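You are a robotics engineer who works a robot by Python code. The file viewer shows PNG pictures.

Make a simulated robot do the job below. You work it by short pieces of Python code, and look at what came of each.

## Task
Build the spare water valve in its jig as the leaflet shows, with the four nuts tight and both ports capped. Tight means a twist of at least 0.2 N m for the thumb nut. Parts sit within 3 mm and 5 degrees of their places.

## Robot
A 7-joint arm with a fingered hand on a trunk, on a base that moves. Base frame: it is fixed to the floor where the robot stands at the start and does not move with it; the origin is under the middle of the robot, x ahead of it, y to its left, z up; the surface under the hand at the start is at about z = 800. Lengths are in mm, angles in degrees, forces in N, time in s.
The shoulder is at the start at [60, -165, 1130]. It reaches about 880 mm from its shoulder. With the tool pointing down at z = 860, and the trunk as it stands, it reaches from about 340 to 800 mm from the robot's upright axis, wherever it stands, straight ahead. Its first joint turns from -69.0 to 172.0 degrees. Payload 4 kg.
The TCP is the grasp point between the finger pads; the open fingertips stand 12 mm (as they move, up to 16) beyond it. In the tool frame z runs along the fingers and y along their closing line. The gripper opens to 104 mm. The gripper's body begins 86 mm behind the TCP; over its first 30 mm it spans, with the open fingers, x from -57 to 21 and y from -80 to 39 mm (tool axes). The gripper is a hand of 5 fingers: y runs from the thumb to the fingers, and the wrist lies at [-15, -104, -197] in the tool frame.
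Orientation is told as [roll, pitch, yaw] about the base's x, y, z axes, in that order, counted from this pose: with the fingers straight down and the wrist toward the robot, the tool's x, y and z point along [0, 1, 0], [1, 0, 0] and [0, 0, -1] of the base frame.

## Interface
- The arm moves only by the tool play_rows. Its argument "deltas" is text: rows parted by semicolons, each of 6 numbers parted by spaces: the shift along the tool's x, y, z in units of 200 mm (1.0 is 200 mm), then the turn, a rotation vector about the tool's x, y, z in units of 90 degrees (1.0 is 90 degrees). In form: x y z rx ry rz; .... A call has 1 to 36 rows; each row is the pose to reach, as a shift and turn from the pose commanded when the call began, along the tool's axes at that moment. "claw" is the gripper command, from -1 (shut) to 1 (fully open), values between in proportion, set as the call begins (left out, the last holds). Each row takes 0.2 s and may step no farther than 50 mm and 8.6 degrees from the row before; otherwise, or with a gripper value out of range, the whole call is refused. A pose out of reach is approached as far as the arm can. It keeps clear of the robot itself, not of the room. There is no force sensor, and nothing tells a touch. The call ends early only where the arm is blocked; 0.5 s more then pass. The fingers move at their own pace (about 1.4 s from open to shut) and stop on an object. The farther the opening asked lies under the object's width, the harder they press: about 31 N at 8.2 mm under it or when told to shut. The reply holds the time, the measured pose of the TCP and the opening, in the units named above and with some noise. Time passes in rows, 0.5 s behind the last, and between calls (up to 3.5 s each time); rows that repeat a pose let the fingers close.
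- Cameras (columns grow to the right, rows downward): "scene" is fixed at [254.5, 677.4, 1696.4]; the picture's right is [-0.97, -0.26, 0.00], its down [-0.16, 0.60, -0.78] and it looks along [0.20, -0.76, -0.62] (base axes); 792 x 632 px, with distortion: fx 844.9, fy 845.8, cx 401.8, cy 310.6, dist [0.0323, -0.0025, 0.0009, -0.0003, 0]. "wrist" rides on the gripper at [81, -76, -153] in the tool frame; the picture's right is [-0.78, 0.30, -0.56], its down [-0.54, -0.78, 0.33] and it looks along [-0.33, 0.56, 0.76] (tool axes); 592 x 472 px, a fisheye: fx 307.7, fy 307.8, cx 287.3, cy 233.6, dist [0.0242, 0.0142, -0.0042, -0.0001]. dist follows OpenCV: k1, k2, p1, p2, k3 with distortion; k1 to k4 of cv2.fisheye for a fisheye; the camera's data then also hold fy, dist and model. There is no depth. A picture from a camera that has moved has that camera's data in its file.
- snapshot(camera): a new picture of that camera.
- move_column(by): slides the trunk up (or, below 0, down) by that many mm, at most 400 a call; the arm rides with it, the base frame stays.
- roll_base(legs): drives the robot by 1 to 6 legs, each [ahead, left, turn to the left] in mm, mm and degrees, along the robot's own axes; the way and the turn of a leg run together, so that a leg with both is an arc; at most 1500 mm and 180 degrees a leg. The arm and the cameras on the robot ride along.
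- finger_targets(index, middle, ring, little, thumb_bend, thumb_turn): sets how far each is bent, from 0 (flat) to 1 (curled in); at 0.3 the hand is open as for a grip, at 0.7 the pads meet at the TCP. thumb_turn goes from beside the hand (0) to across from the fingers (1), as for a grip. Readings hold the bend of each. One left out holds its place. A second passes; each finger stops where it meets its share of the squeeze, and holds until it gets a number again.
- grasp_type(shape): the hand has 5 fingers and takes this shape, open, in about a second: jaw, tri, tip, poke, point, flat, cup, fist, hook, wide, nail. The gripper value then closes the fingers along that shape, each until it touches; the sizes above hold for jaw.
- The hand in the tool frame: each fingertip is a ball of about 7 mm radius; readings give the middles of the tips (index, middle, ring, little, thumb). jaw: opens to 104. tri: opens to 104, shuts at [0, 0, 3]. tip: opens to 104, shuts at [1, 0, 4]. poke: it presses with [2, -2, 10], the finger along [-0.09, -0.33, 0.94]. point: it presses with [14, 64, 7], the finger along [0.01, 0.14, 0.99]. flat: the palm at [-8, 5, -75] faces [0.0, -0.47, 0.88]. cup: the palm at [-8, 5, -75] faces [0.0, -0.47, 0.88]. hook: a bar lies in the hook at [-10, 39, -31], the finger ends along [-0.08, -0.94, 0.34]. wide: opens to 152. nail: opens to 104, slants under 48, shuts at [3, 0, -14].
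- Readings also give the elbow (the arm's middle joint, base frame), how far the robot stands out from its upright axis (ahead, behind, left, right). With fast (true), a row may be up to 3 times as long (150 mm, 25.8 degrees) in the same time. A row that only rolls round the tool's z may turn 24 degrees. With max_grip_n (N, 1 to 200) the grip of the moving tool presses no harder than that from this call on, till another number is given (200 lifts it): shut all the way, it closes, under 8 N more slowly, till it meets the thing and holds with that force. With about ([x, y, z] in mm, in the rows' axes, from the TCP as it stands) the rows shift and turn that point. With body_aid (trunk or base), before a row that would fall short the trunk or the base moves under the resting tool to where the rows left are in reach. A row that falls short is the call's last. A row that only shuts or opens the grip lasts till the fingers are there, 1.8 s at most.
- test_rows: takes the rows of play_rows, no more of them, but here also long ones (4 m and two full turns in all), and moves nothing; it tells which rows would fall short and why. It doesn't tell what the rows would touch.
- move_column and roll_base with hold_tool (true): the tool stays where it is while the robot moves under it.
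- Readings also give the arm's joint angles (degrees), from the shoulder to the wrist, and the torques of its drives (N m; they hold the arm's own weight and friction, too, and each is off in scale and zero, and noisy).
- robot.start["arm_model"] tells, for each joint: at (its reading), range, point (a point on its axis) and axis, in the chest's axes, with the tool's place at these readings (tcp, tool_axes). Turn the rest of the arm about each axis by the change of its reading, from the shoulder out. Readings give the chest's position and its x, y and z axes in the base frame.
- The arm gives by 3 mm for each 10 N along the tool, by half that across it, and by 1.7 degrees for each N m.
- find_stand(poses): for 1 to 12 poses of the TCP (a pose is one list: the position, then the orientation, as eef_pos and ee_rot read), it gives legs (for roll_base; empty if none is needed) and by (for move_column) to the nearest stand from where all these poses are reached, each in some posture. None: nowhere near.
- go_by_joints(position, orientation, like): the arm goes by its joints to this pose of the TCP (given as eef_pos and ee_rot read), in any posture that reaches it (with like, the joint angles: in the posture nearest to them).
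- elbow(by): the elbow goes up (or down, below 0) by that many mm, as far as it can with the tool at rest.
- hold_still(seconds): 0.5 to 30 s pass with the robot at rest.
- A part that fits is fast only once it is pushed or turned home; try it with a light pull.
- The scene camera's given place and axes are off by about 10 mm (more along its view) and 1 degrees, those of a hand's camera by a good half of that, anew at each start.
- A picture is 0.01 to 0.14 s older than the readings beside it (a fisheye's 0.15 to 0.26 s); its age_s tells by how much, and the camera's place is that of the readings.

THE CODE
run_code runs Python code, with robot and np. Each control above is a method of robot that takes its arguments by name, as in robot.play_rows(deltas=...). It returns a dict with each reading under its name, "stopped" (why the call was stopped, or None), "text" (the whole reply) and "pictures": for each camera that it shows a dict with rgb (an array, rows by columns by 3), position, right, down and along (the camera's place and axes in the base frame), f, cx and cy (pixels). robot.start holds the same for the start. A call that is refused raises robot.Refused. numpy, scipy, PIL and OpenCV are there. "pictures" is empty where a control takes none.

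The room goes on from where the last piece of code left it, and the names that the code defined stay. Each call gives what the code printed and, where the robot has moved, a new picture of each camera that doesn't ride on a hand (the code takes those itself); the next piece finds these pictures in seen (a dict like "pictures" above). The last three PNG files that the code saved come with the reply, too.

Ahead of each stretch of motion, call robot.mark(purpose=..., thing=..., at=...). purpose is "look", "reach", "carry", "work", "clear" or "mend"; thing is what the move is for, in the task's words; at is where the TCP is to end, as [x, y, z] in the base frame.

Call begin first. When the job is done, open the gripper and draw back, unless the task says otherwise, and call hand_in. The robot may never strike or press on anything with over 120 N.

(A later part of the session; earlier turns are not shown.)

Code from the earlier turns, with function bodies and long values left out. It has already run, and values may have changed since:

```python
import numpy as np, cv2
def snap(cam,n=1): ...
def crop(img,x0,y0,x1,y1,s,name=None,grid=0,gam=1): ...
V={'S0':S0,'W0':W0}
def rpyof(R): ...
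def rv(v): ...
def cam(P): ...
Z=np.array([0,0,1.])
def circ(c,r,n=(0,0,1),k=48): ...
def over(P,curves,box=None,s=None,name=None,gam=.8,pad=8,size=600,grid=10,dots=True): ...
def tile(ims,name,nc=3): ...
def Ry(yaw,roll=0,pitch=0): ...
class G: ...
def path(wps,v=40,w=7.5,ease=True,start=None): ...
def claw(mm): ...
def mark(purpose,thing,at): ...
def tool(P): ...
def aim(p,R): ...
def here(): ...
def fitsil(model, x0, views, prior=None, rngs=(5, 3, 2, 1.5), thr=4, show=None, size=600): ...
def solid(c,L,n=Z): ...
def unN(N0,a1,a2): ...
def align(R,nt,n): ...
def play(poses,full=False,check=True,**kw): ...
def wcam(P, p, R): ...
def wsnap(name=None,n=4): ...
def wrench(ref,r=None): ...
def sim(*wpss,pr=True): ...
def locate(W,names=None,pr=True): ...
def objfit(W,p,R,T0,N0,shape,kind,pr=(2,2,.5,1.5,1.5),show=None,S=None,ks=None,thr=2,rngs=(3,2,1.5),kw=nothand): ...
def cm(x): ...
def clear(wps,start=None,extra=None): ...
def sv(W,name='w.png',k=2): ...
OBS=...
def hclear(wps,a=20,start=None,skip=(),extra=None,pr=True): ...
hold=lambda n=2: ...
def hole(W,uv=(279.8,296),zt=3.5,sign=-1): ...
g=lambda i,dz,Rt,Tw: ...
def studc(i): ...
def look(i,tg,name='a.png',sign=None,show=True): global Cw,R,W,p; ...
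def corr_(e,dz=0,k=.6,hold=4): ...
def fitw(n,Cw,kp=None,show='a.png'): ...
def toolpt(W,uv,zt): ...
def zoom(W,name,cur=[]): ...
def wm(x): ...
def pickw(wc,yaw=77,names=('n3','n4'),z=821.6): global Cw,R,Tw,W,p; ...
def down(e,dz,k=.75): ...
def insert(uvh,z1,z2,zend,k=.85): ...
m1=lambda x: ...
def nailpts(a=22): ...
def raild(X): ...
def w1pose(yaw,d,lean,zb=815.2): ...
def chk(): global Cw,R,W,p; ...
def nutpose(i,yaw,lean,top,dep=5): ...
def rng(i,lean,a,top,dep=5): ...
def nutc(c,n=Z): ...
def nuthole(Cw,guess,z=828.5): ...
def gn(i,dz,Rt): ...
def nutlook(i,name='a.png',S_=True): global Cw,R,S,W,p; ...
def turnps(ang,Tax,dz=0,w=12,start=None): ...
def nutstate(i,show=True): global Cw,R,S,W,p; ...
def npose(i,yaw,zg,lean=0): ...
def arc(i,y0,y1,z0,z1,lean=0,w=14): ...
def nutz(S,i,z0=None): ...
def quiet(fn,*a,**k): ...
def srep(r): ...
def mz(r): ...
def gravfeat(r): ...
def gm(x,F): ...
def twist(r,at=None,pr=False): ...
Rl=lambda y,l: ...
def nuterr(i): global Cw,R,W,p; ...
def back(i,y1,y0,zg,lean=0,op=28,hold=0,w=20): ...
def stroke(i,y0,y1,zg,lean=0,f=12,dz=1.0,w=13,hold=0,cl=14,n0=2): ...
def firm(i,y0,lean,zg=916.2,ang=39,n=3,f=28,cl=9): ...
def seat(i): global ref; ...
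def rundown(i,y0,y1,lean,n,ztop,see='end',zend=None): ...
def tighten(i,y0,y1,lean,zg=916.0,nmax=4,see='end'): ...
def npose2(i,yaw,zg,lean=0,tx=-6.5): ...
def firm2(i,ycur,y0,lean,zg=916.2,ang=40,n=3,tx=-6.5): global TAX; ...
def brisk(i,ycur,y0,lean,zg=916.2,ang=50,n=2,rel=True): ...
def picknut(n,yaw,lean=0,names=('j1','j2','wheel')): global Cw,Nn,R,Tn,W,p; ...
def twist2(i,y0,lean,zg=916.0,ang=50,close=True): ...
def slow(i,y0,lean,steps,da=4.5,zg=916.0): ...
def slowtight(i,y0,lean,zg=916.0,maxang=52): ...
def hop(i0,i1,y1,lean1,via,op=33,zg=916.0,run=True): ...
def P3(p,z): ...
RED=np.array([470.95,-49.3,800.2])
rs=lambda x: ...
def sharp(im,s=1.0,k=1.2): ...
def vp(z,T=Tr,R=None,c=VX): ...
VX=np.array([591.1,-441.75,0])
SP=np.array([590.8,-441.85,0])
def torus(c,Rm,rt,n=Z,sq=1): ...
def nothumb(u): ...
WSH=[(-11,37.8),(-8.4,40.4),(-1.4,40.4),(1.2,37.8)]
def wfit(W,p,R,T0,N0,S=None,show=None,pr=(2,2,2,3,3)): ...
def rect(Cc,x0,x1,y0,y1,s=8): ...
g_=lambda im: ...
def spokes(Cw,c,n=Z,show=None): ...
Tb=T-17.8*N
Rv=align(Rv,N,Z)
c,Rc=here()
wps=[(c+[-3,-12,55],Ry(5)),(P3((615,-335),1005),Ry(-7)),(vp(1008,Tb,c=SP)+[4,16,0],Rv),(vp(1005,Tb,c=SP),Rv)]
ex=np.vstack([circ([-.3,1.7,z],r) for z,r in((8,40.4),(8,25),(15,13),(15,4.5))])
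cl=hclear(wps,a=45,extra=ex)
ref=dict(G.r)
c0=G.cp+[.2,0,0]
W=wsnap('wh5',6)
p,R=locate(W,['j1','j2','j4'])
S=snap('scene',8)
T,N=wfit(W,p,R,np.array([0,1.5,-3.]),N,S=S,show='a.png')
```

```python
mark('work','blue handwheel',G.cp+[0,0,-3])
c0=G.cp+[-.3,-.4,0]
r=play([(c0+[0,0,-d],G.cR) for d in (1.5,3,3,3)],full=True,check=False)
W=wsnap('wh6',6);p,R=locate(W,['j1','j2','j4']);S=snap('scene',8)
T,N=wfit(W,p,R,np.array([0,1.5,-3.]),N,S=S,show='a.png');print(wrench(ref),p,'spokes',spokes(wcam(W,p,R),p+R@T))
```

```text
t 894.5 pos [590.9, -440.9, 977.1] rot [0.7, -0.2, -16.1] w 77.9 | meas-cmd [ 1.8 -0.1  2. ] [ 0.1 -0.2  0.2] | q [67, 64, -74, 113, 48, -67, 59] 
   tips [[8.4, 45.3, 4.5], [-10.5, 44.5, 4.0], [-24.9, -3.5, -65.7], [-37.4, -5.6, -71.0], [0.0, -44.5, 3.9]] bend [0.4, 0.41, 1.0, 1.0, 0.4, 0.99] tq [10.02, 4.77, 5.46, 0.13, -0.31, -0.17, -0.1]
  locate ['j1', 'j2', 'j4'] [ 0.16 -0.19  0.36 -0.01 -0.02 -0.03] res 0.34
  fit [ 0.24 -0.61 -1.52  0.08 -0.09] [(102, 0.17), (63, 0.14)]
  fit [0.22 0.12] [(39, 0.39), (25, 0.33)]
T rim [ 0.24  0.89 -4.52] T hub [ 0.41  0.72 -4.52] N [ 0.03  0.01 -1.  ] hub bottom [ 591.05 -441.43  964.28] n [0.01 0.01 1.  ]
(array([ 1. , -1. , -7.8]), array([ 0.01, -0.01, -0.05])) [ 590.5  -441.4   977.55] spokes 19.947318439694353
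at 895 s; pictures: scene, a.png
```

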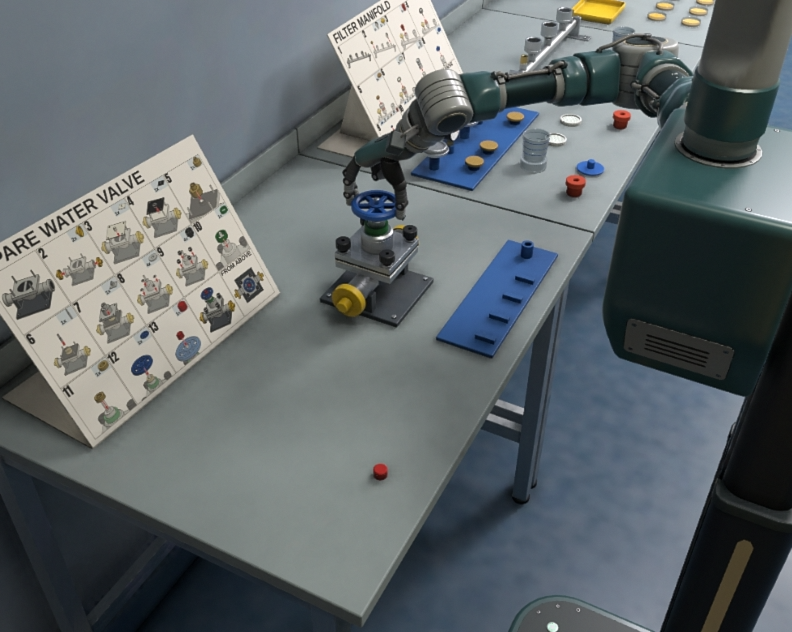

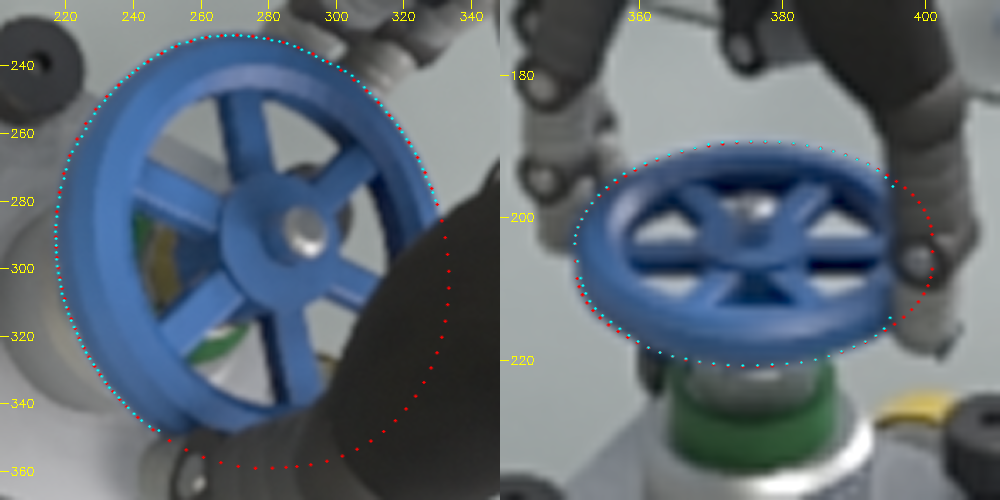

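```python
OBS['wheel']=(VX[:2],41,970,983.5)
Rg=Ry(18)
mark('clear','blue handwheel',G.cp+[0,0,35])
c0=G.cp.copy()
r=play([(c0+[.6,0,2.5],G.cR)],check=False)
r=play([(c0+np.array(d),G.cR) for d in ((.8,0,3),(1,0,5),(1,0,14),(0,3,28),(-2,10,38))],check=False,claw=claw(94),max_grip_n=20)
G.op=np.array([-.3,-1.,-.8]);G.oR=np.eye(3)
c,Rc=here()
wps=[(P3((565,-365),1012),Ry(-10)),(P3((490,-120),900),Ry(13)),(P3(RED+[1,-4,0],852),Rg),(P3(RED,836),Rg)]
cl=hclear(wps,a=22);cl2=hclear(wps,a=54);sim(wps+[(P3(RED,813),Rg)])
if min(cl[0],cl2[0])>3:
    mark('reach','red cap',P3(RED,813))
    ps=path([aim(*w) for w in wps],v=42,w=6);fin=path([aim(P3(RED,814),Rg)],v=10,start=ps[-1],ease=False)
    r=play(ps+fin+fin[-1:]*2,full=True,claw=claw(31),max_grip_n=20)
    W=wsnap('red1',6);p,R=tool(W);print(p,rpyof(R));sv(W,'w.png',2)
    S=snap('scene',10);V['S_wheel']=S;crop(sharp(S['rgb']),335,180,420,260,12,'b.png',gam=.8,grid=10)
    x=fitsil(rs,[RED[0],RED[1],9.5,12.5],[(cam('red1'),'red',1,None)],show='a.png',rngs=(4,2,1.5));print('cap in tool',R.T@(np.r_[x[:2],800.2+x[3]]-p))
```

```text
t 894.9 pos [590.8, -441.0, 977.3] rot [0.7, -0.1, -16.1] w 77.9 | meas-cmd [ 1.1 -0.2 -0.3] [ 0.2 -0.1  0.2] | q [68, 64, -74, 113, 49, -68, 59] 
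t 897.2 pos [589.5, -432.2, 1010.9] rot [0.6, -0.1, -16.1] w 93.5 | meas-cmd [ 2.4 -1.4 -2.2] [ 0.1 -0.1  0.2] | q [70, 64, -72, 115, 52, -72, 58] 
  clearance [(np.float64(13.4), 'sp2', 'md', [584, -424, 1012]), (np.float64(16.1), 'wheel', 'md', [572, -387, 1012]), (np.float64(35.8), 'bush', 'md', [584, -424, 1012])]
  clearance [(np.float64(16.2), 'wheel', 'md', [577, -402, 1012]), (np.float64(34.0), 'sp2', 'md', [579, -409, 1012]), (np.float64(44.8), 'bush', 'md', [579, -409, 1012])]
  0      [50, 18, -98, 115, 12, -77, 75] margin j4 14  elbz 1031 sp 239 elb [351, -415, 1031]
t 901.0 pos [471.6, -49.5, 813.9] rot [0.0, 0.1, 17.9] w 32.6 | meas-cmd [ 0.4 -1.2 -0.9] [-0.   0.1 -0.1] | q [51, 18, -98, 115, 12, -78, 75] 
   tips [[8.7, 23.0, 4.0], [-8.7, 22.8, 2.7], [-25.3, -7.4, -54.8], [-36.7, -8.7, -62.4], [-0.2, -22.9, 2.8]] bend [0.58, 0.58, 0.95, 0.96, 0.57, 1.0] tq [11.55, -1.29, 6.15, 5.45, -0.77, 0.13, 0.01]
[471.15 -49.39 813.65] [ 0.07  0.06 17.97]
  fit [471.01 -48.7    9.65  12.11] [(80, 0.09)]
cap in tool [0.7  0.08 1.34]
at 901 s; pictures: scene, w.png, b.png, a.png
```

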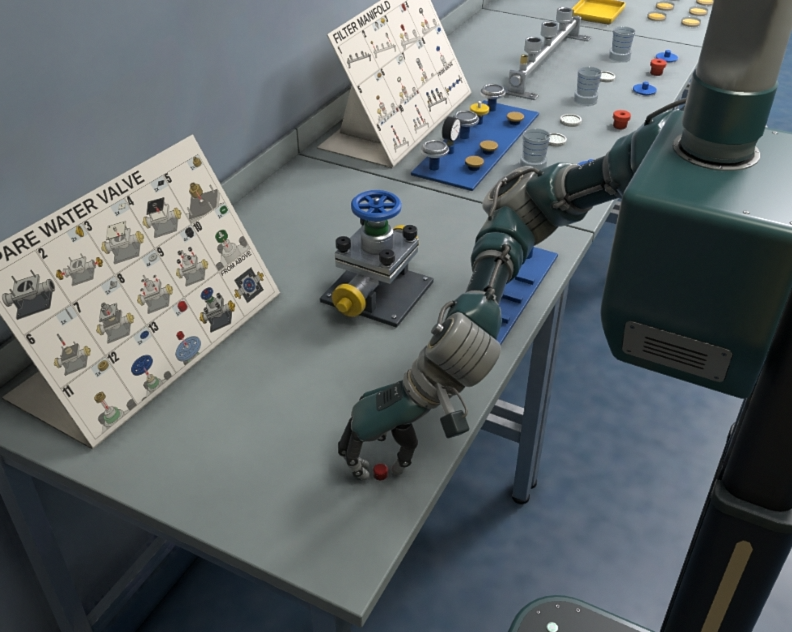

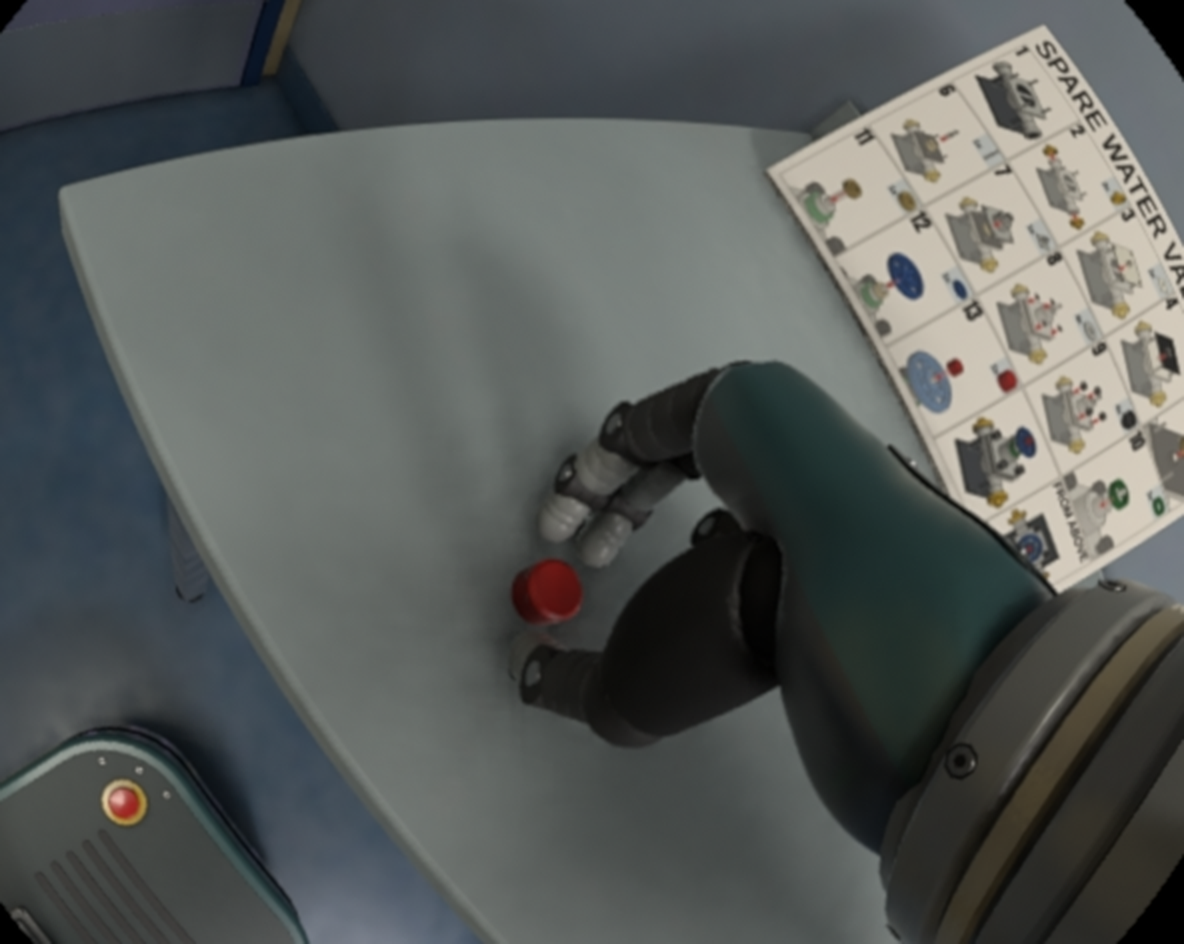

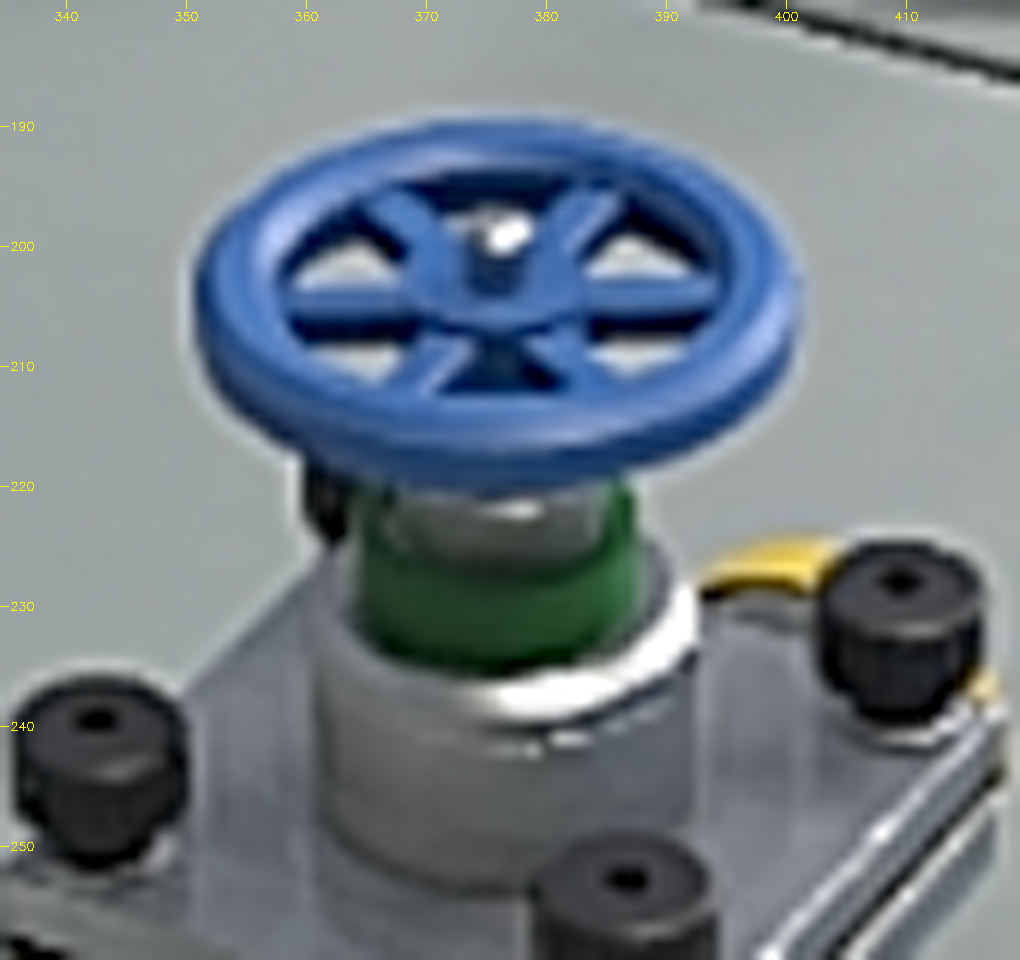

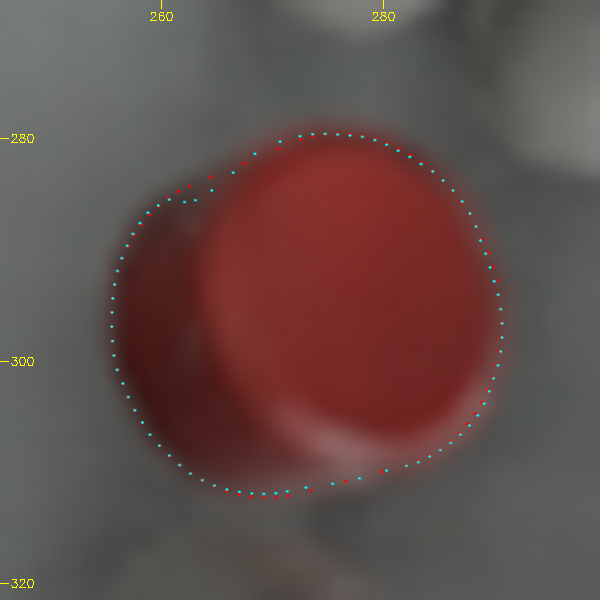

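```python
pz=G.cp+R@np.array([.6,-.5,0])+[0,0,-2.0]
r=play([(pz,G.cR)]*5,full=True,claw=claw(11),max_grip_n=7,check=False)
CSH=[(-12.5,9.4),(-12,9.8),(-2,9.8),(-.6,9.2),(0,7.8)]
W=wsnap('red2',2);p,R=tool(W)
T,N=objfit(W,p,R,np.array([0,1,p[2]-812.7]),np.array([0,0,-1.]),CSH,'red',pr=(2,2,.5,1,1),kw=None);print(T,N)
if r['gripper_width']>12:
    mark('carry','red cap',P3(VX,994))
    c0=G.cp.copy()
    r=play([(c0+[0,0,d],G.cR) for d in (4,11,19,24,24,24)],full=True,check=False)
    W=wsnap('red3',6);p,R=tool(W);S=snap('scene',6)
    T,N=objfit(W,p,R,T,np.array([0,0,-1.]),CSH,'red',pr=(2,2,1,4,4),show='a.png',kw=None);print(T,N)
    crop(sharp(S['rgb']),345,425,415,490,14,'b.png',gam=.7)
```

```text
t 902.5 pos [470.2, -48.9, 811.9] rot [0.0, 0.1, 17.9] w 17.0 | meas-cmd [-0.4 -1.  -0.9] [-0.   0.1 -0.1] | q [51, 18, -98, 115, 12, -78, 75] 
   tips [[9.3, 14.1, 3.4], [-8.5, 14.9, 2.7], [-24.7, -6.9, -58.3], [-35.9, -7.9, -65.2], [0.4, -15.3, 2.8]] bend [0.65, 0.65, 0.98, 0.99, 0.63, 1.0] tq [11.43, -0.51, 6.19, 4.89, -0.69, 0.12, -0.05]
  fit [ 0.01 -0.51 -0.13  0.08  0.09] [(70, 0.27)]
[ 0.01  0.49 -1.45] [-0.  0. -1.]
t 904.1 pos [470.0, -49.7, 834.0] rot [0.0, 0.1, 17.9] w 14.1 | meas-cmd [-0.6 -1.8 -2.8] [-0.   0.1 -0.1] | q [53, 18, -97, 118, 15, -80, 75] 
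   tips [[8.7, 13.7, 3.7], [-8.0, 12.6, 4.2], [-25.2, -4.4, -65.5], [-37.2, -6.2, -69.5], [1.3, -15.3, 3.1]] bend [0.65, 0.65, 1.0, 1.0, 0.64, 1.0] tq [11.63, -1.56, 6.35, 4.57, -0.78, 0.11, -0.07]
  fit [ 0.86 -0.39 -0.62 -1.29  2.27] [(68, 0.14)]
[ 0.87  0.1  -2.08] [ 0.02  0.04 -1.  ]
at 904 s; pictures: scene, a.png, b.png
```

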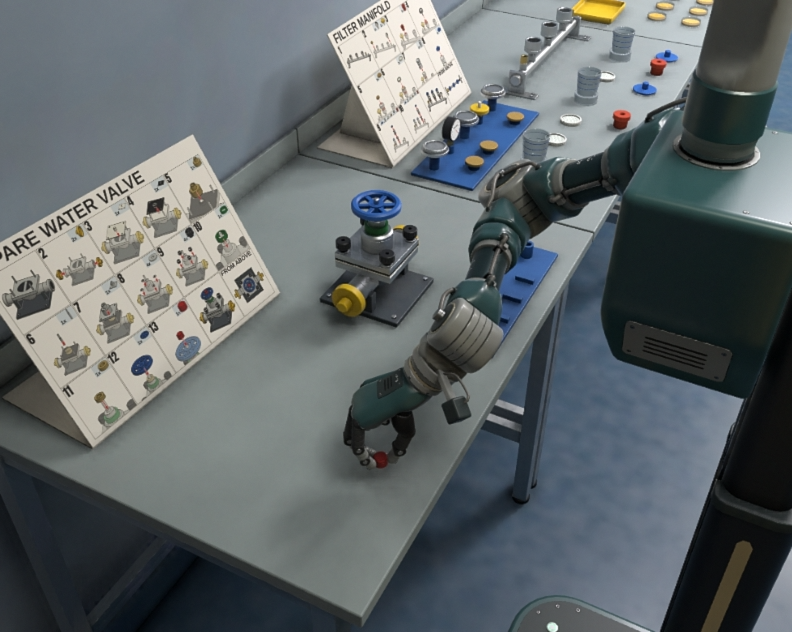

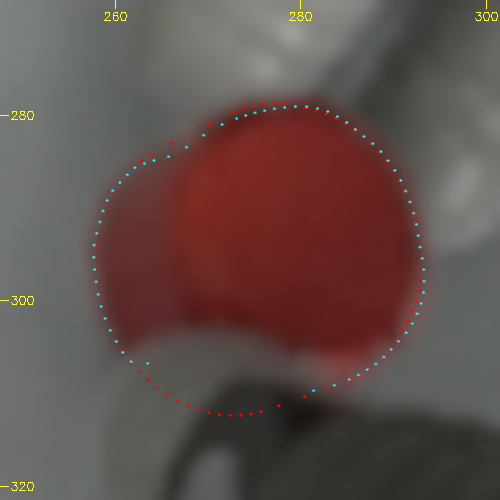

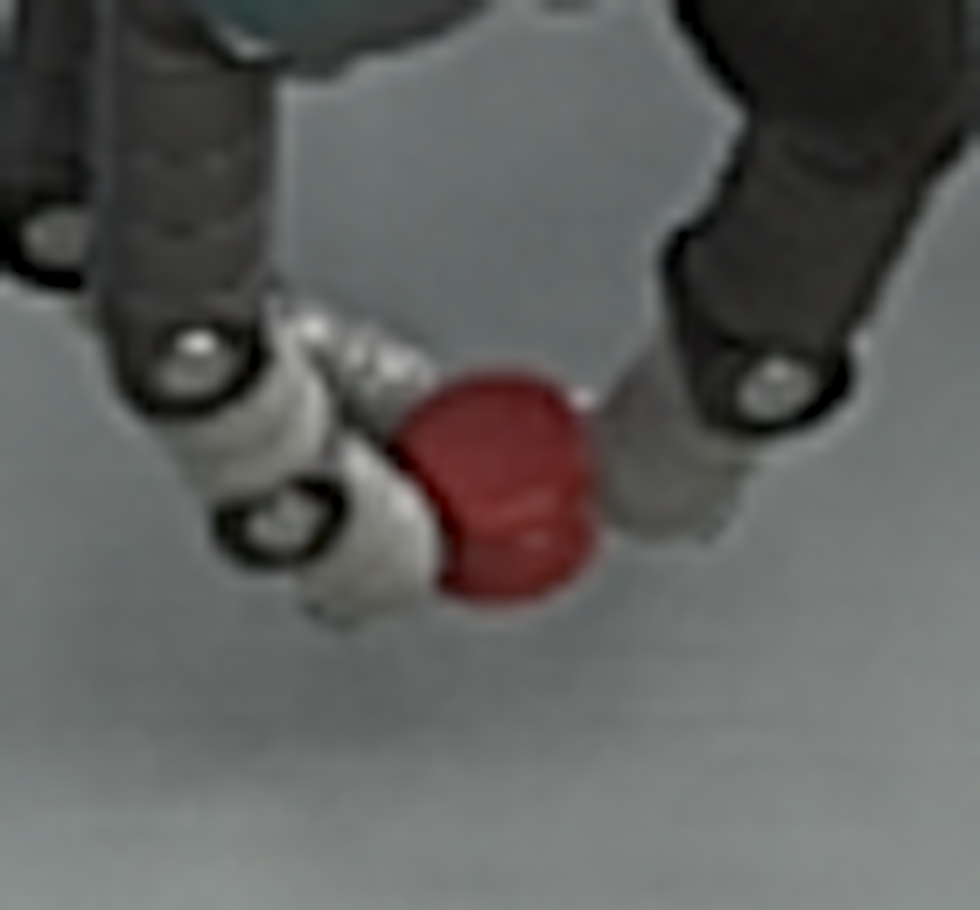

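```python
G.op=np.array([.6,-1.3,-1.0]);G.oR=rv([0,0,.3])
N=np.array([.01,.02,-1]);N/=np.linalg.norm(N);Tb=T-12.5*N;Rv=align(Ry(4),N,Z)
c,Rc=here()
wps=[(c+[10,-30,55],Ry(17)),(P3((555,-320),1005),Ry(8)),(vp(1008,Tb,c=SP)+[-5,16,0],Rv),(vp(1005,Tb,c=SP),Rv)]
ex=np.vstack([circ([.8,.1,10.6],9.8)])
cl=hclear(wps,a=13,extra=ex);sim(wps+[(vp(982,Tb,c=SP),Rv)])
if cl[0]>8:
    ps=path([aim(*w) for w in wps],v=38,w=6);fin=path([aim(vp(991.8,Tb,c=SP),Rv)],v=6,start=ps[-1],ease=False)
    r=play(ps+fin+fin[-1:]*3,full=True)
    W=wsnap('red4',8);p,R=locate(W,['j1','j2','j4']);S=snap('scene',12);sv(W,'w.png',2)
    T,N=objfit(W,p,R,T,N,CSH,'red',pr=(1.5,1.5,1,3,3),show='a.png',kw=None,S=S);print(T,N)
    print('cap bottom',p+R@(T-12.5*N),R@N)
    Cw=wcam(W,p,R);cur=[circ(P3(VX,982),13),circ(P3(SP,988.6),4,k=24),circ(p+R@(T-12.5*N),9.6,R@N,k=24),circ(P3(VX,977.2),40.4,k=90)]
    tile([over(Cw,cur,size=800,gam=.6),over(cam(S),cur,size=800,gam=.7)],'b.png')
```

```text
clearance [(np.float64(16.7), 'sp2', 'part', [591, -443, 1015]), (np.float64(18.2), 'wheel', 'md', [575, -390, 1014]), (np.float64(38.7), 'bush', 'th', [591, -443, 1015])]
  0      [71, 68, -76, 109, 64, -54, 31] margin j4 14  elbz 1062 sp 227 elb [194, -603, 1199]
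t 908.2 pos [590.5, -441.8, 1001.9] rot [0.4, -1.4, 3.9] w 14.0 | meas-cmd [ 0.3 -0.4 -1.3] [-0.2 -0.3  0.2] | q [71, 68, -74, 111, 64, -56, 32] 
   tips [[7.3, 12.9, 4.1], [-9.3, 13.0, 4.2], [-25.4, -5.2, -64.2], [-37.2, -6.2, -69.5], [0.3, -15.4, 3.3]] bend [0.65, 0.66, 1.0, 1.0, 0.65, 1.0] tq [12.09, 4.79, 8.23, 0.88, -0.32, 0.57, -0.02]
  locate ['j1', 'j2', 'j4'] [ 0.76 -0.69  0.3  -0.04 -0.05 -0.01] res 0.35
  fit [-1.17  0.2   0.37  0.19 -0.11] [(68, 0.48), (77, 0.3)]
[-0.3   0.31 -1.71] [ 0.01  0.02 -1.  ]
cap bottom [ 591.52 -443.09  990.81] [-0.01 -0.    1.  ]
at 908 s; pictures: scene, w.png, a.png, b.png
```

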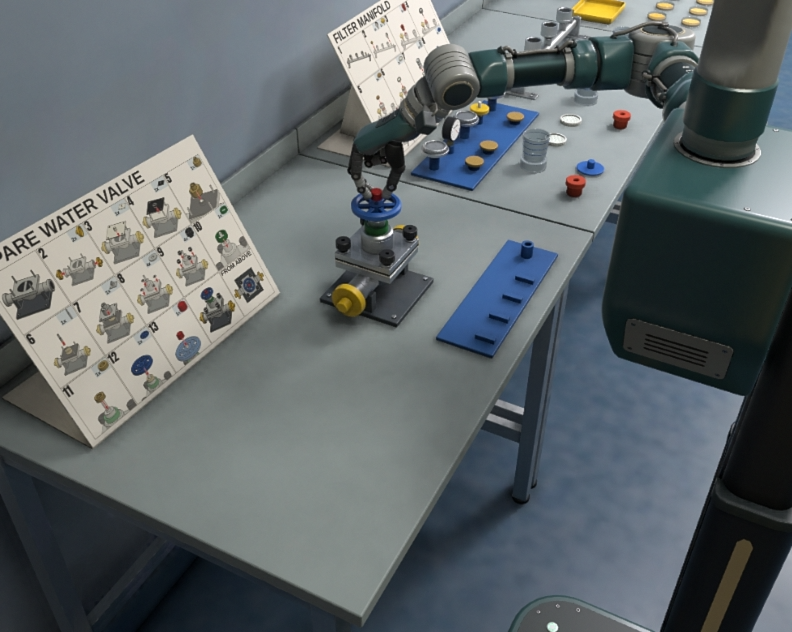

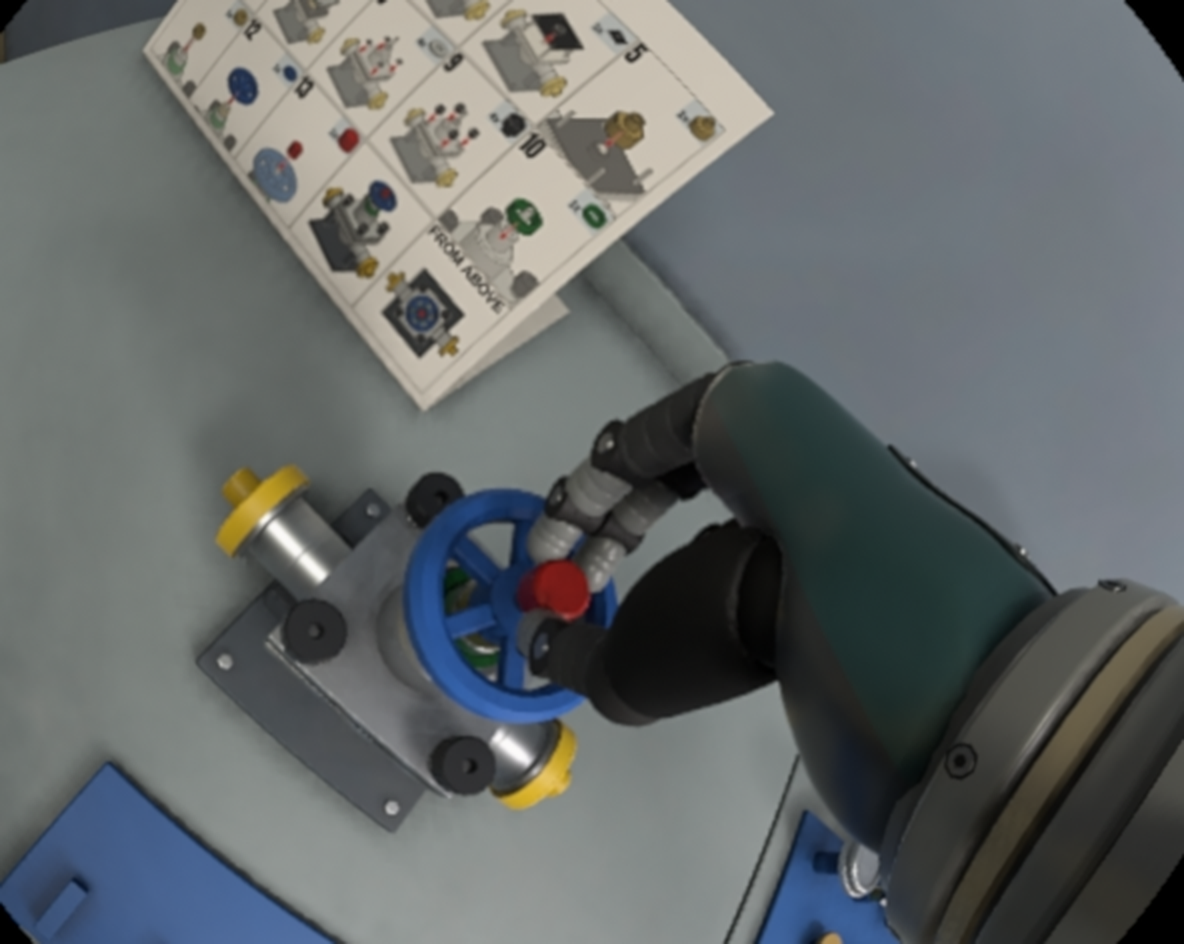

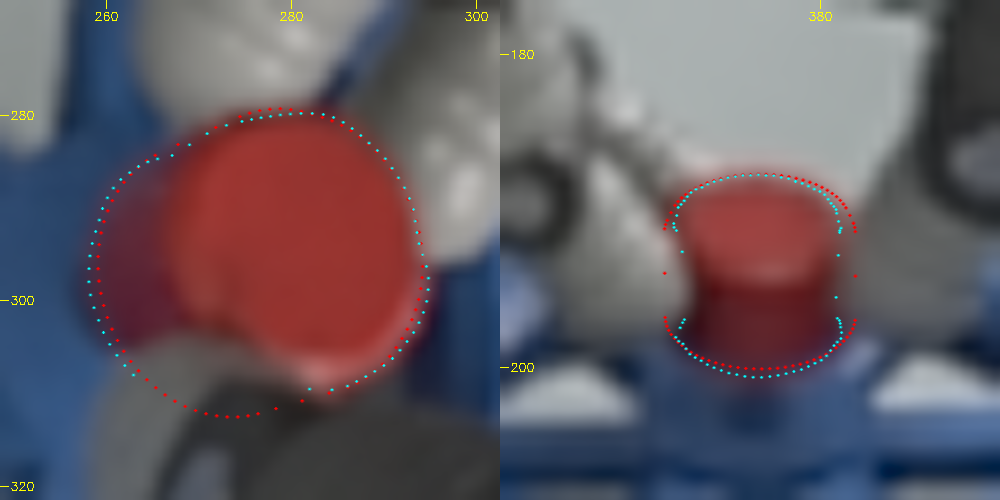

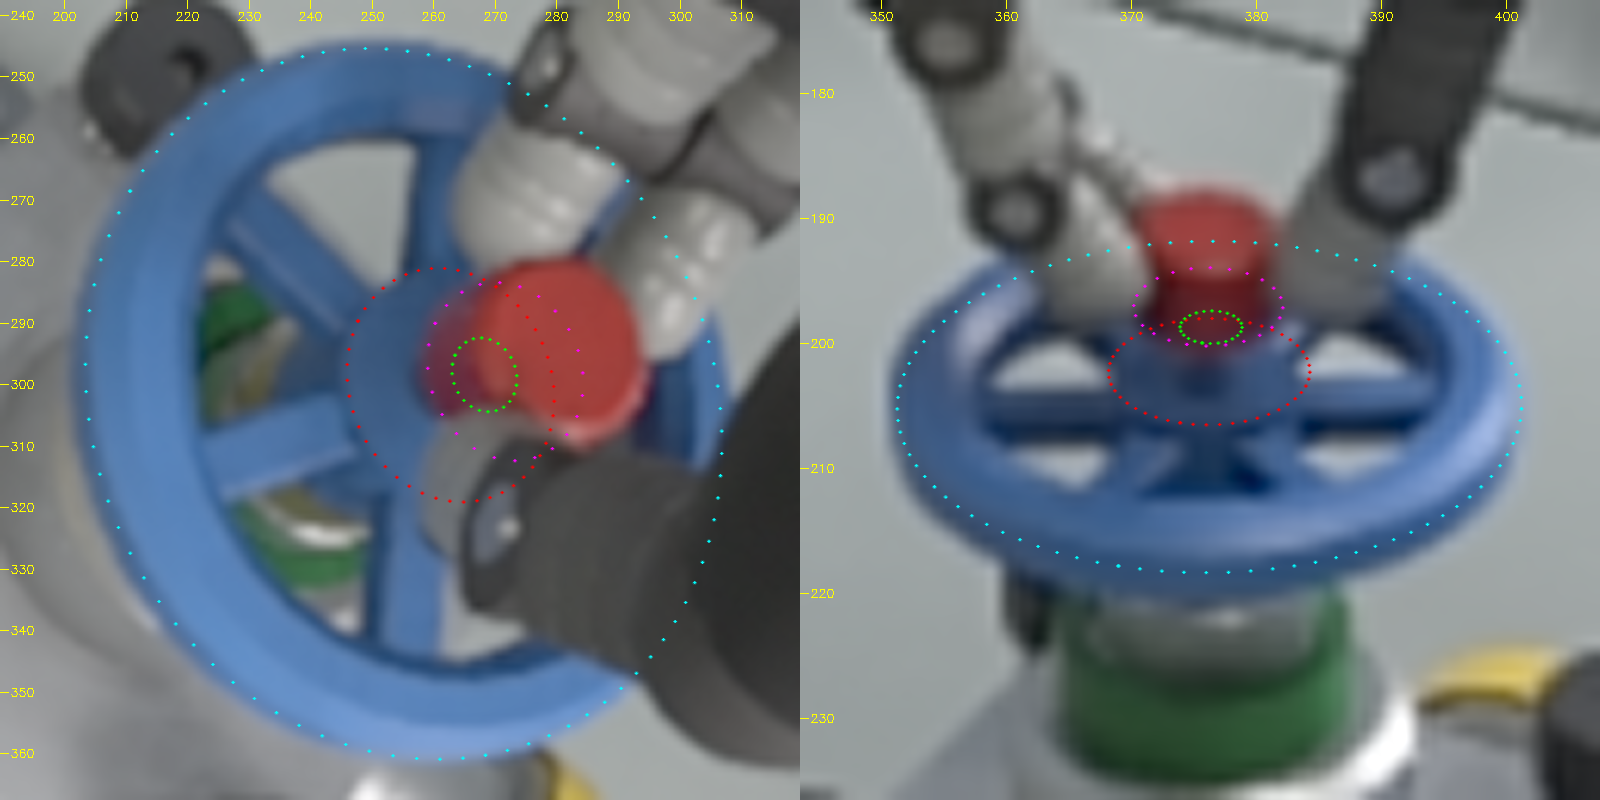

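```python
def capm(c,r_,h,n=Z,f=2.): return solid(c,[(0,r_-.4),(.4,r_),(h-f,r_),(h-.3*f,r_-.3*f),(h,r_-f)],n)
for kind in ('red','dark'):
    fitsil(lambda x:[capm([x[0],x[1],800.2],x[2],x[3])],[471,-48.8,9.8,13],[(cam('red1'),kind,1,None)],rngs=(2,1.5))
    fitsil(lambda x:[capm([x[0],x[1],800.2],x[2],x[3])],[471,-48.8,9.8,13],[(cam('S_ring'),kind,1,None)],rngs=(2,1.5))
kw_=lambda u:~((u[:,1]>303)&(u[:,0]<281))&~((u[:,1]<284)&(u[:,0]<283))
ks_=lambda u:(np.abs(u[:,0]-376)<4.2)
x=fitsil(lambda x:[capm(x[:3],x[3],x[4],unN(Z,x[5],x[6]))],[591.3,-442.7,990.3,9.9,13.2,0,0],[(Cw,'red',1,kw_),(cam(S),'red',.7,ks_)],prior=[2,2,1,.3,.6,2,2],rngs=(2,1.5),show='a.png')
xw=fitsil(lambda x:[solid(x[:3],WSH)],[591,-441.7,982],[(Cw,'blue',1,lambda u:(u[:,0]<268)|(u[:,1]>350)),(cam(S),'blue',.7,lambda u:u[:,1]>197)],rngs=(2,1.5),show='b.png')
```

```text
fit [470.89 -48.6    9.72  13.04] [(82, 0.08)]
  fit [470.5  -49.61   9.29  13.12] [(77, 0.06)]
  fit [470.61 -47.48   9.03  15.13] [(67, 0.16)]
  fit [470.86 -48.84   9.63  13.23] [(78, 0.08)]
  fit [ 591.32 -443.13  990.01    9.92   13.33    1.37    0.31] [(51, 0.17), (38, 0.09)]
  fit [ 591.04 -441.72  981.84] [(93, 0.15), (51, 0.24)]
at 908 s; pictures: a.png, b.png
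```

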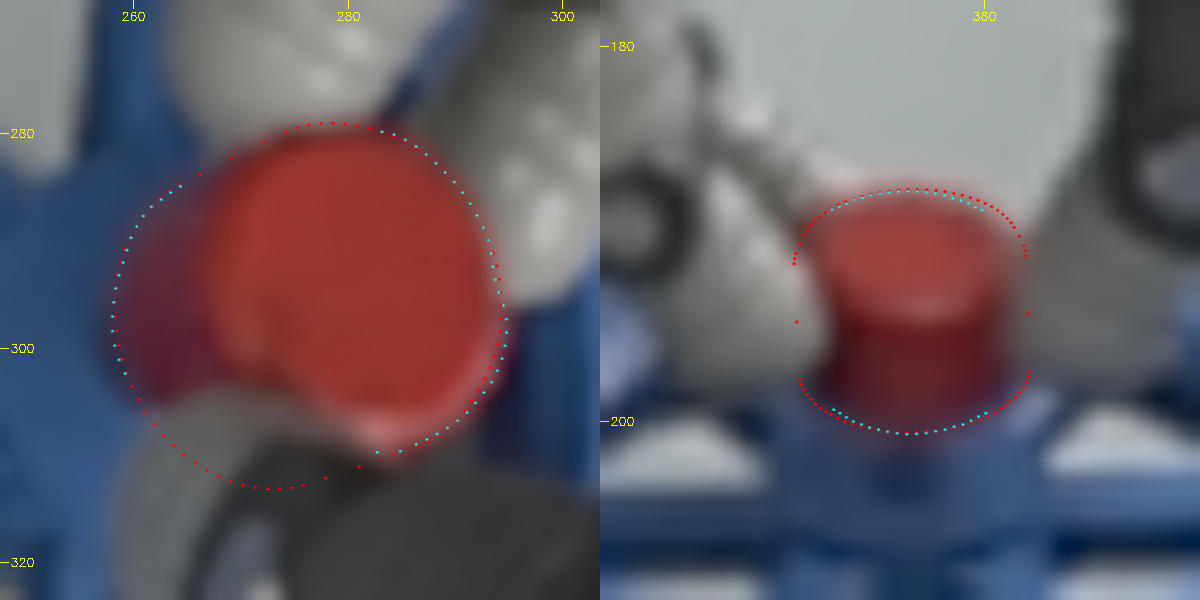

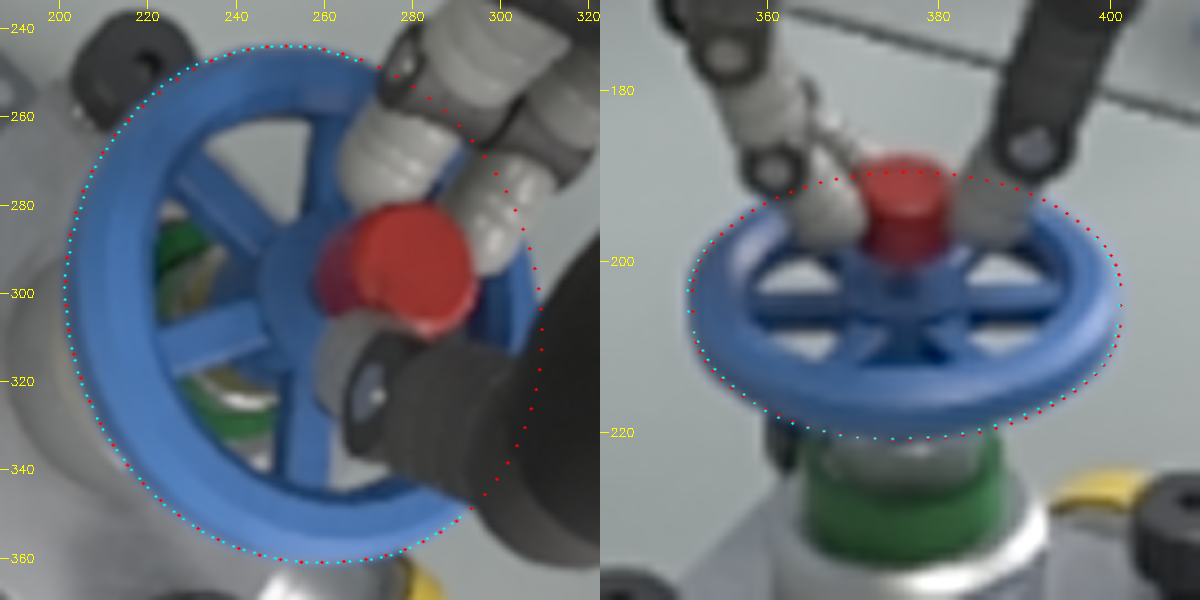

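```python
def capfit(name,x0,show='a.png',pr=(2,2,1.5,2,2)):
    global W,p,R,S,Cw
    W=wsnap(name,8);p,R=locate(W,['j1','j2','j4']);S=snap('scene',10);Cw=wcam(W,p,R)
    x=fitsil(lambda x:[capm(x[:3],9.85,13.2,unN(Z,x[3],x[4]))],np.r_[x0,0,0],[(Cw,'red',1,kw_),(cam(S),'red',.7,ks_)],prior=pr,rngs=(3,2,1.5),show=show)
    xw=fitsil(lambda x:[solid(x[:3],WSH)],[591,-441.7,982],[(Cw,'blue',1,lambda u:(u[:,0]<262)&(u[:,1]<335)),(cam(S),'blue',.7,lambda u:u[:,1]>203)],rngs=(2,1.5),prior=[.5,.5,.5])
    print('cap-wheel',np.round(x[:3]-xw,2),'T bottom',np.round(R.T@(x[:3]-p),2),'tcp',np.round(p,1));return x
c0=G.cp+[-.35,1.1,0]
r=play([(c0,G.cR)]*3,full=True,check=False)
x=capfit('red5',[591,-442,990])
```

```text
t 909.0 pos [590.3, -441.9, 1002.3] rot [0.4, -1.4, 3.9] w 14.0 | meas-cmd [ 0.5 -1.6 -0.9] [-0.2 -0.3  0.2] | q [71, 68, -74, 111, 64, -56, 32] 
   tips [[7.3, 12.9, 4.1], [-9.3, 13.0, 4.2], [-25.4, -5.2, -64.2], [-37.2, -6.2, -69.5], [0.3, -15.4, 3.3]] bend [0.65, 0.66, 1.0, 1.0, 0.65, 1.0] tq [12.23, 4.81, 8.48, 1.32, -0.39, 0.7, 0.01]
  locate ['j1', 'j2', 'j4'] [ 0.54 -0.7   0.08 -0.05 -0.03 -0.01] res 0.23
  fit [ 591.91 -443.21  989.43    0.16   -0.35] [(51, 0.21), (37, 0.12)]
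  fit [ 591.17 -441.75  982.11] [(53, 0.12), (40, 0.16)]
cap-wheel [ 0.74 -1.46  7.32] T bottom [-1.03  0.75 12.81] tcp [ 590.8 -442.3 1002.2]
at 909 s; pictures: scene, a.png
```

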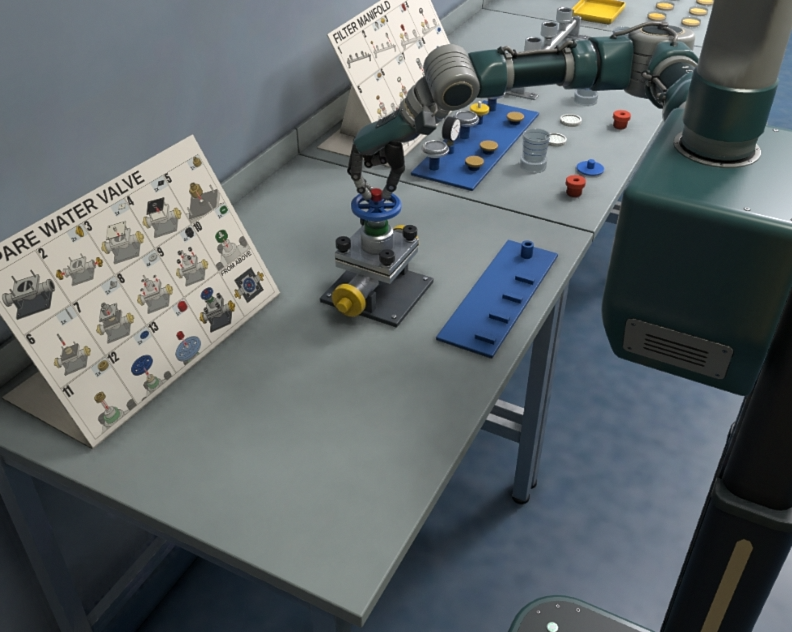

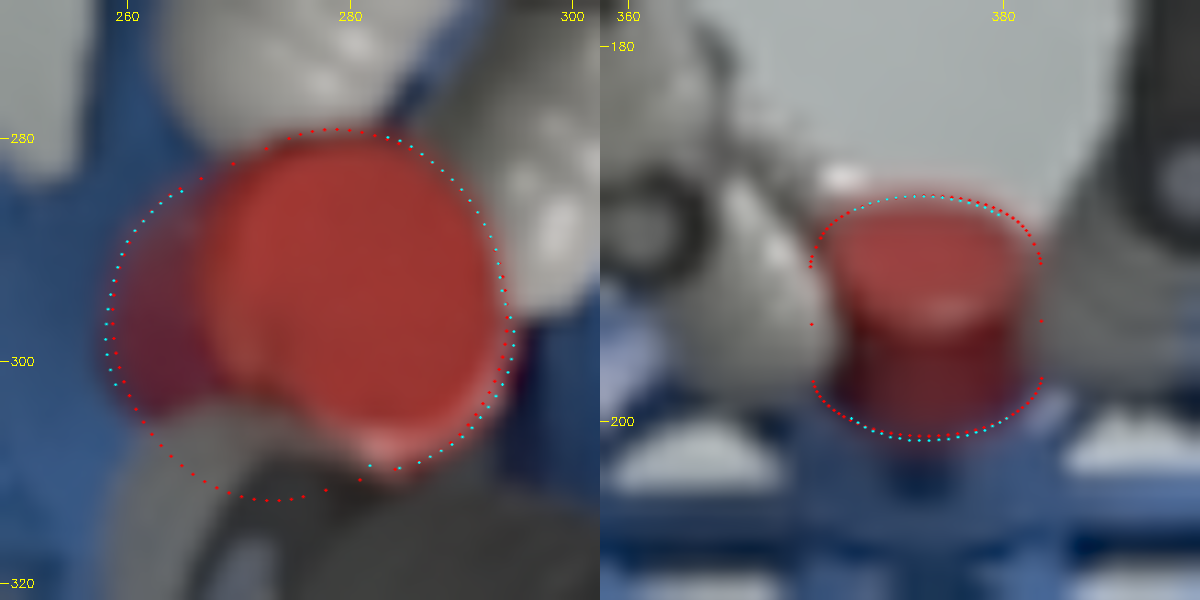

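```python
ref=dict(G.r);c0=G.cp+[-.3,.85,0]
r=play([(c0+[0,0,-d],G.cR) for d in (0,.8,2,3.5,5,5,5)],full=True,check=False)
x=capfit('red6',[591,-442,986]);print(wrench(ref))
```

```text
t 910.5 pos [591.6, -441.2, 997.9] rot [0.4, -1.3, 3.9] w 14.0 | meas-cmd [ 2.1 -1.7 -0.3] [-0.2 -0.2  0.2] | q [70, 68, -74, 111, 63, -56, 32] 
   tips [[7.3, 12.9, 4.1], [-9.3, 13.0, 4.2], [-25.4, -5.2, -64.2], [-37.2, -6.2, -69.5], [0.3, -15.4, 3.3]] bend [0.65, 0.66, 1.0, 1.0, 0.65, 1.0] tq [11.96, 4.22, 8.04, 1.14, -0.38, 0.49, 0.03]
  locate ['j1', 'j2', 'j4'] [-0.32 -0.71 -0.09 -0.05  0.02  0.  ] res 0.32
  fit [ 591.35 -442.31  984.6    -0.19   -0.23] [(51, 0.11), (37, 0.13)]
  fit [ 591.39 -441.75  982.1 ] [(51, 0.13), (40, 0.15)]
cap-wheel [-0.04 -0.56  2.5 ] T bottom [-0.78  0.64 12.45] tcp [ 590.4 -441.7  997. ]
(array([-0.1, -0.1, -1.1]), array([-0.02,  0.02, -0.05]))
at 911 s; pictures: scene, a.png
```

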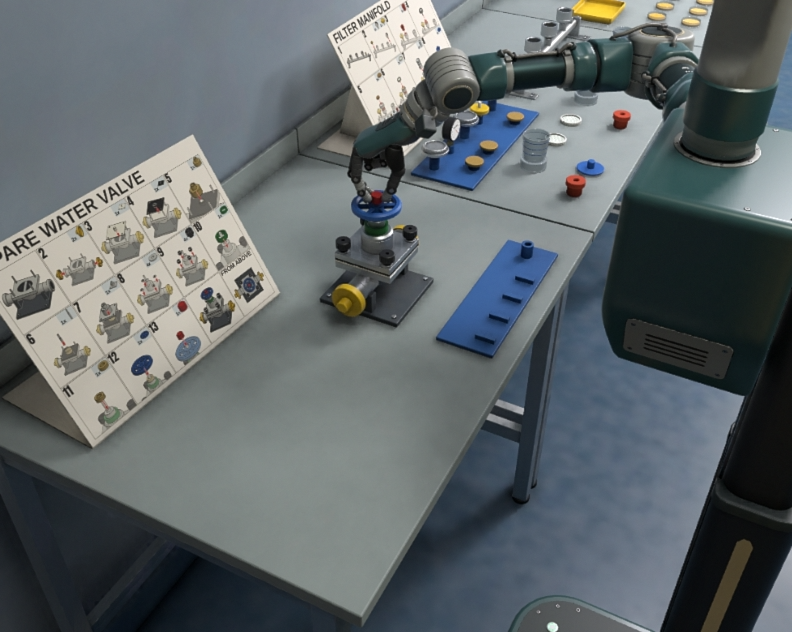

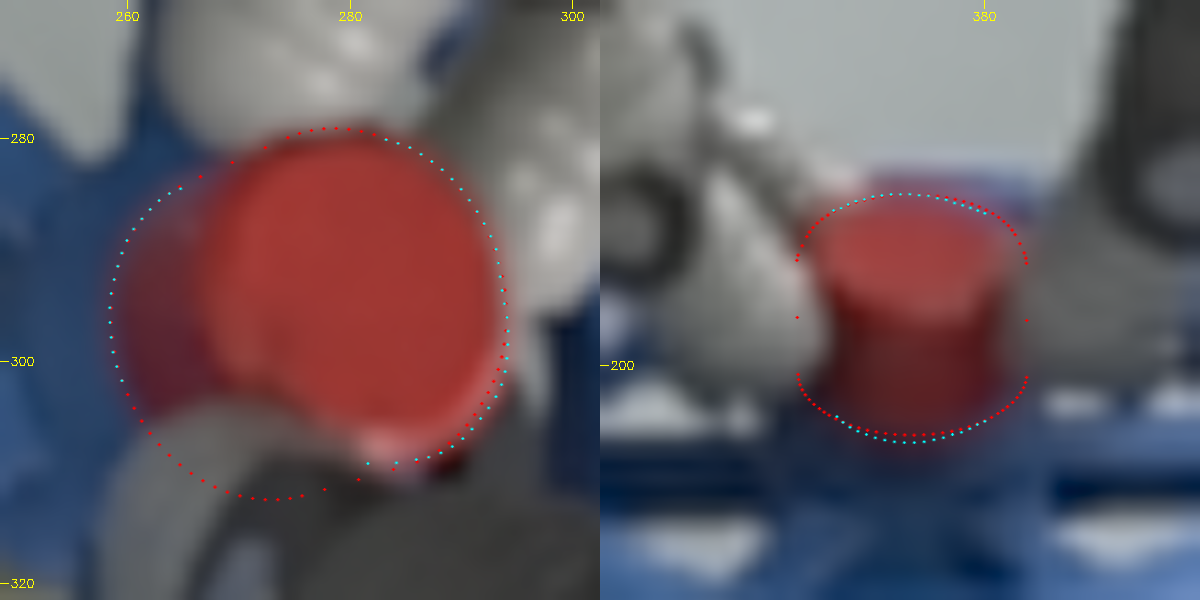

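```python
mark('work','red cap',G.cp+[0,0,-6])
c0=G.cp.copy()
r=play([(c0+[0,0,-d],G.cR) for d in (1.5,3,4.5,6,6,6)],full=True,check=False)
x=capfit('red7',[591,-442,982.5]);print(wrench(ref))
```

```text
t 912.2 pos [590.6, -440.4, 992.1] rot [0.5, -1.4, 3.9] w 15.4 | meas-cmd [ 1.1 -0.9 -0.1] [-0.1 -0.3  0.2] | q [70, 68, -74, 110, 62, -55, 32] 
   tips [[7.3, 12.9, 4.1], [-8.7, 11.9, 2.8], [-25.0, -4.5, -64.3], [-36.4, -6.4, -71.4], [0.5, -14.1, 1.7]] bend [0.65, 0.67, 1.0, 1.0, 0.64, 1.0] tq [10.29, 4.76, 7.3, 1.56, -0.35, 0.27, -0.06]
  locate ['j1', 'j2', 'j4'] [ 0.29 -0.46 -0.02 -0.03 -0.02 -0.  ] res 0.25
  fit [ 591.   -441.57  982.36    0.36   -0.45] [(52, 0.13), (38, 0.04)]
  fit [ 590.86 -441.13  981.93] [(50, 0.18), (40, 0.17)]
cap-wheel [ 0.14 -0.44  0.43] T bottom [-0.12  0.2   9.78] tcp [ 590.5 -441.6  992.1]
(array([-0.7, -0.2, -2.8]), array([-0.05, -0.02,  0.01]))
at 912 s; pictures: scene, a.png
```

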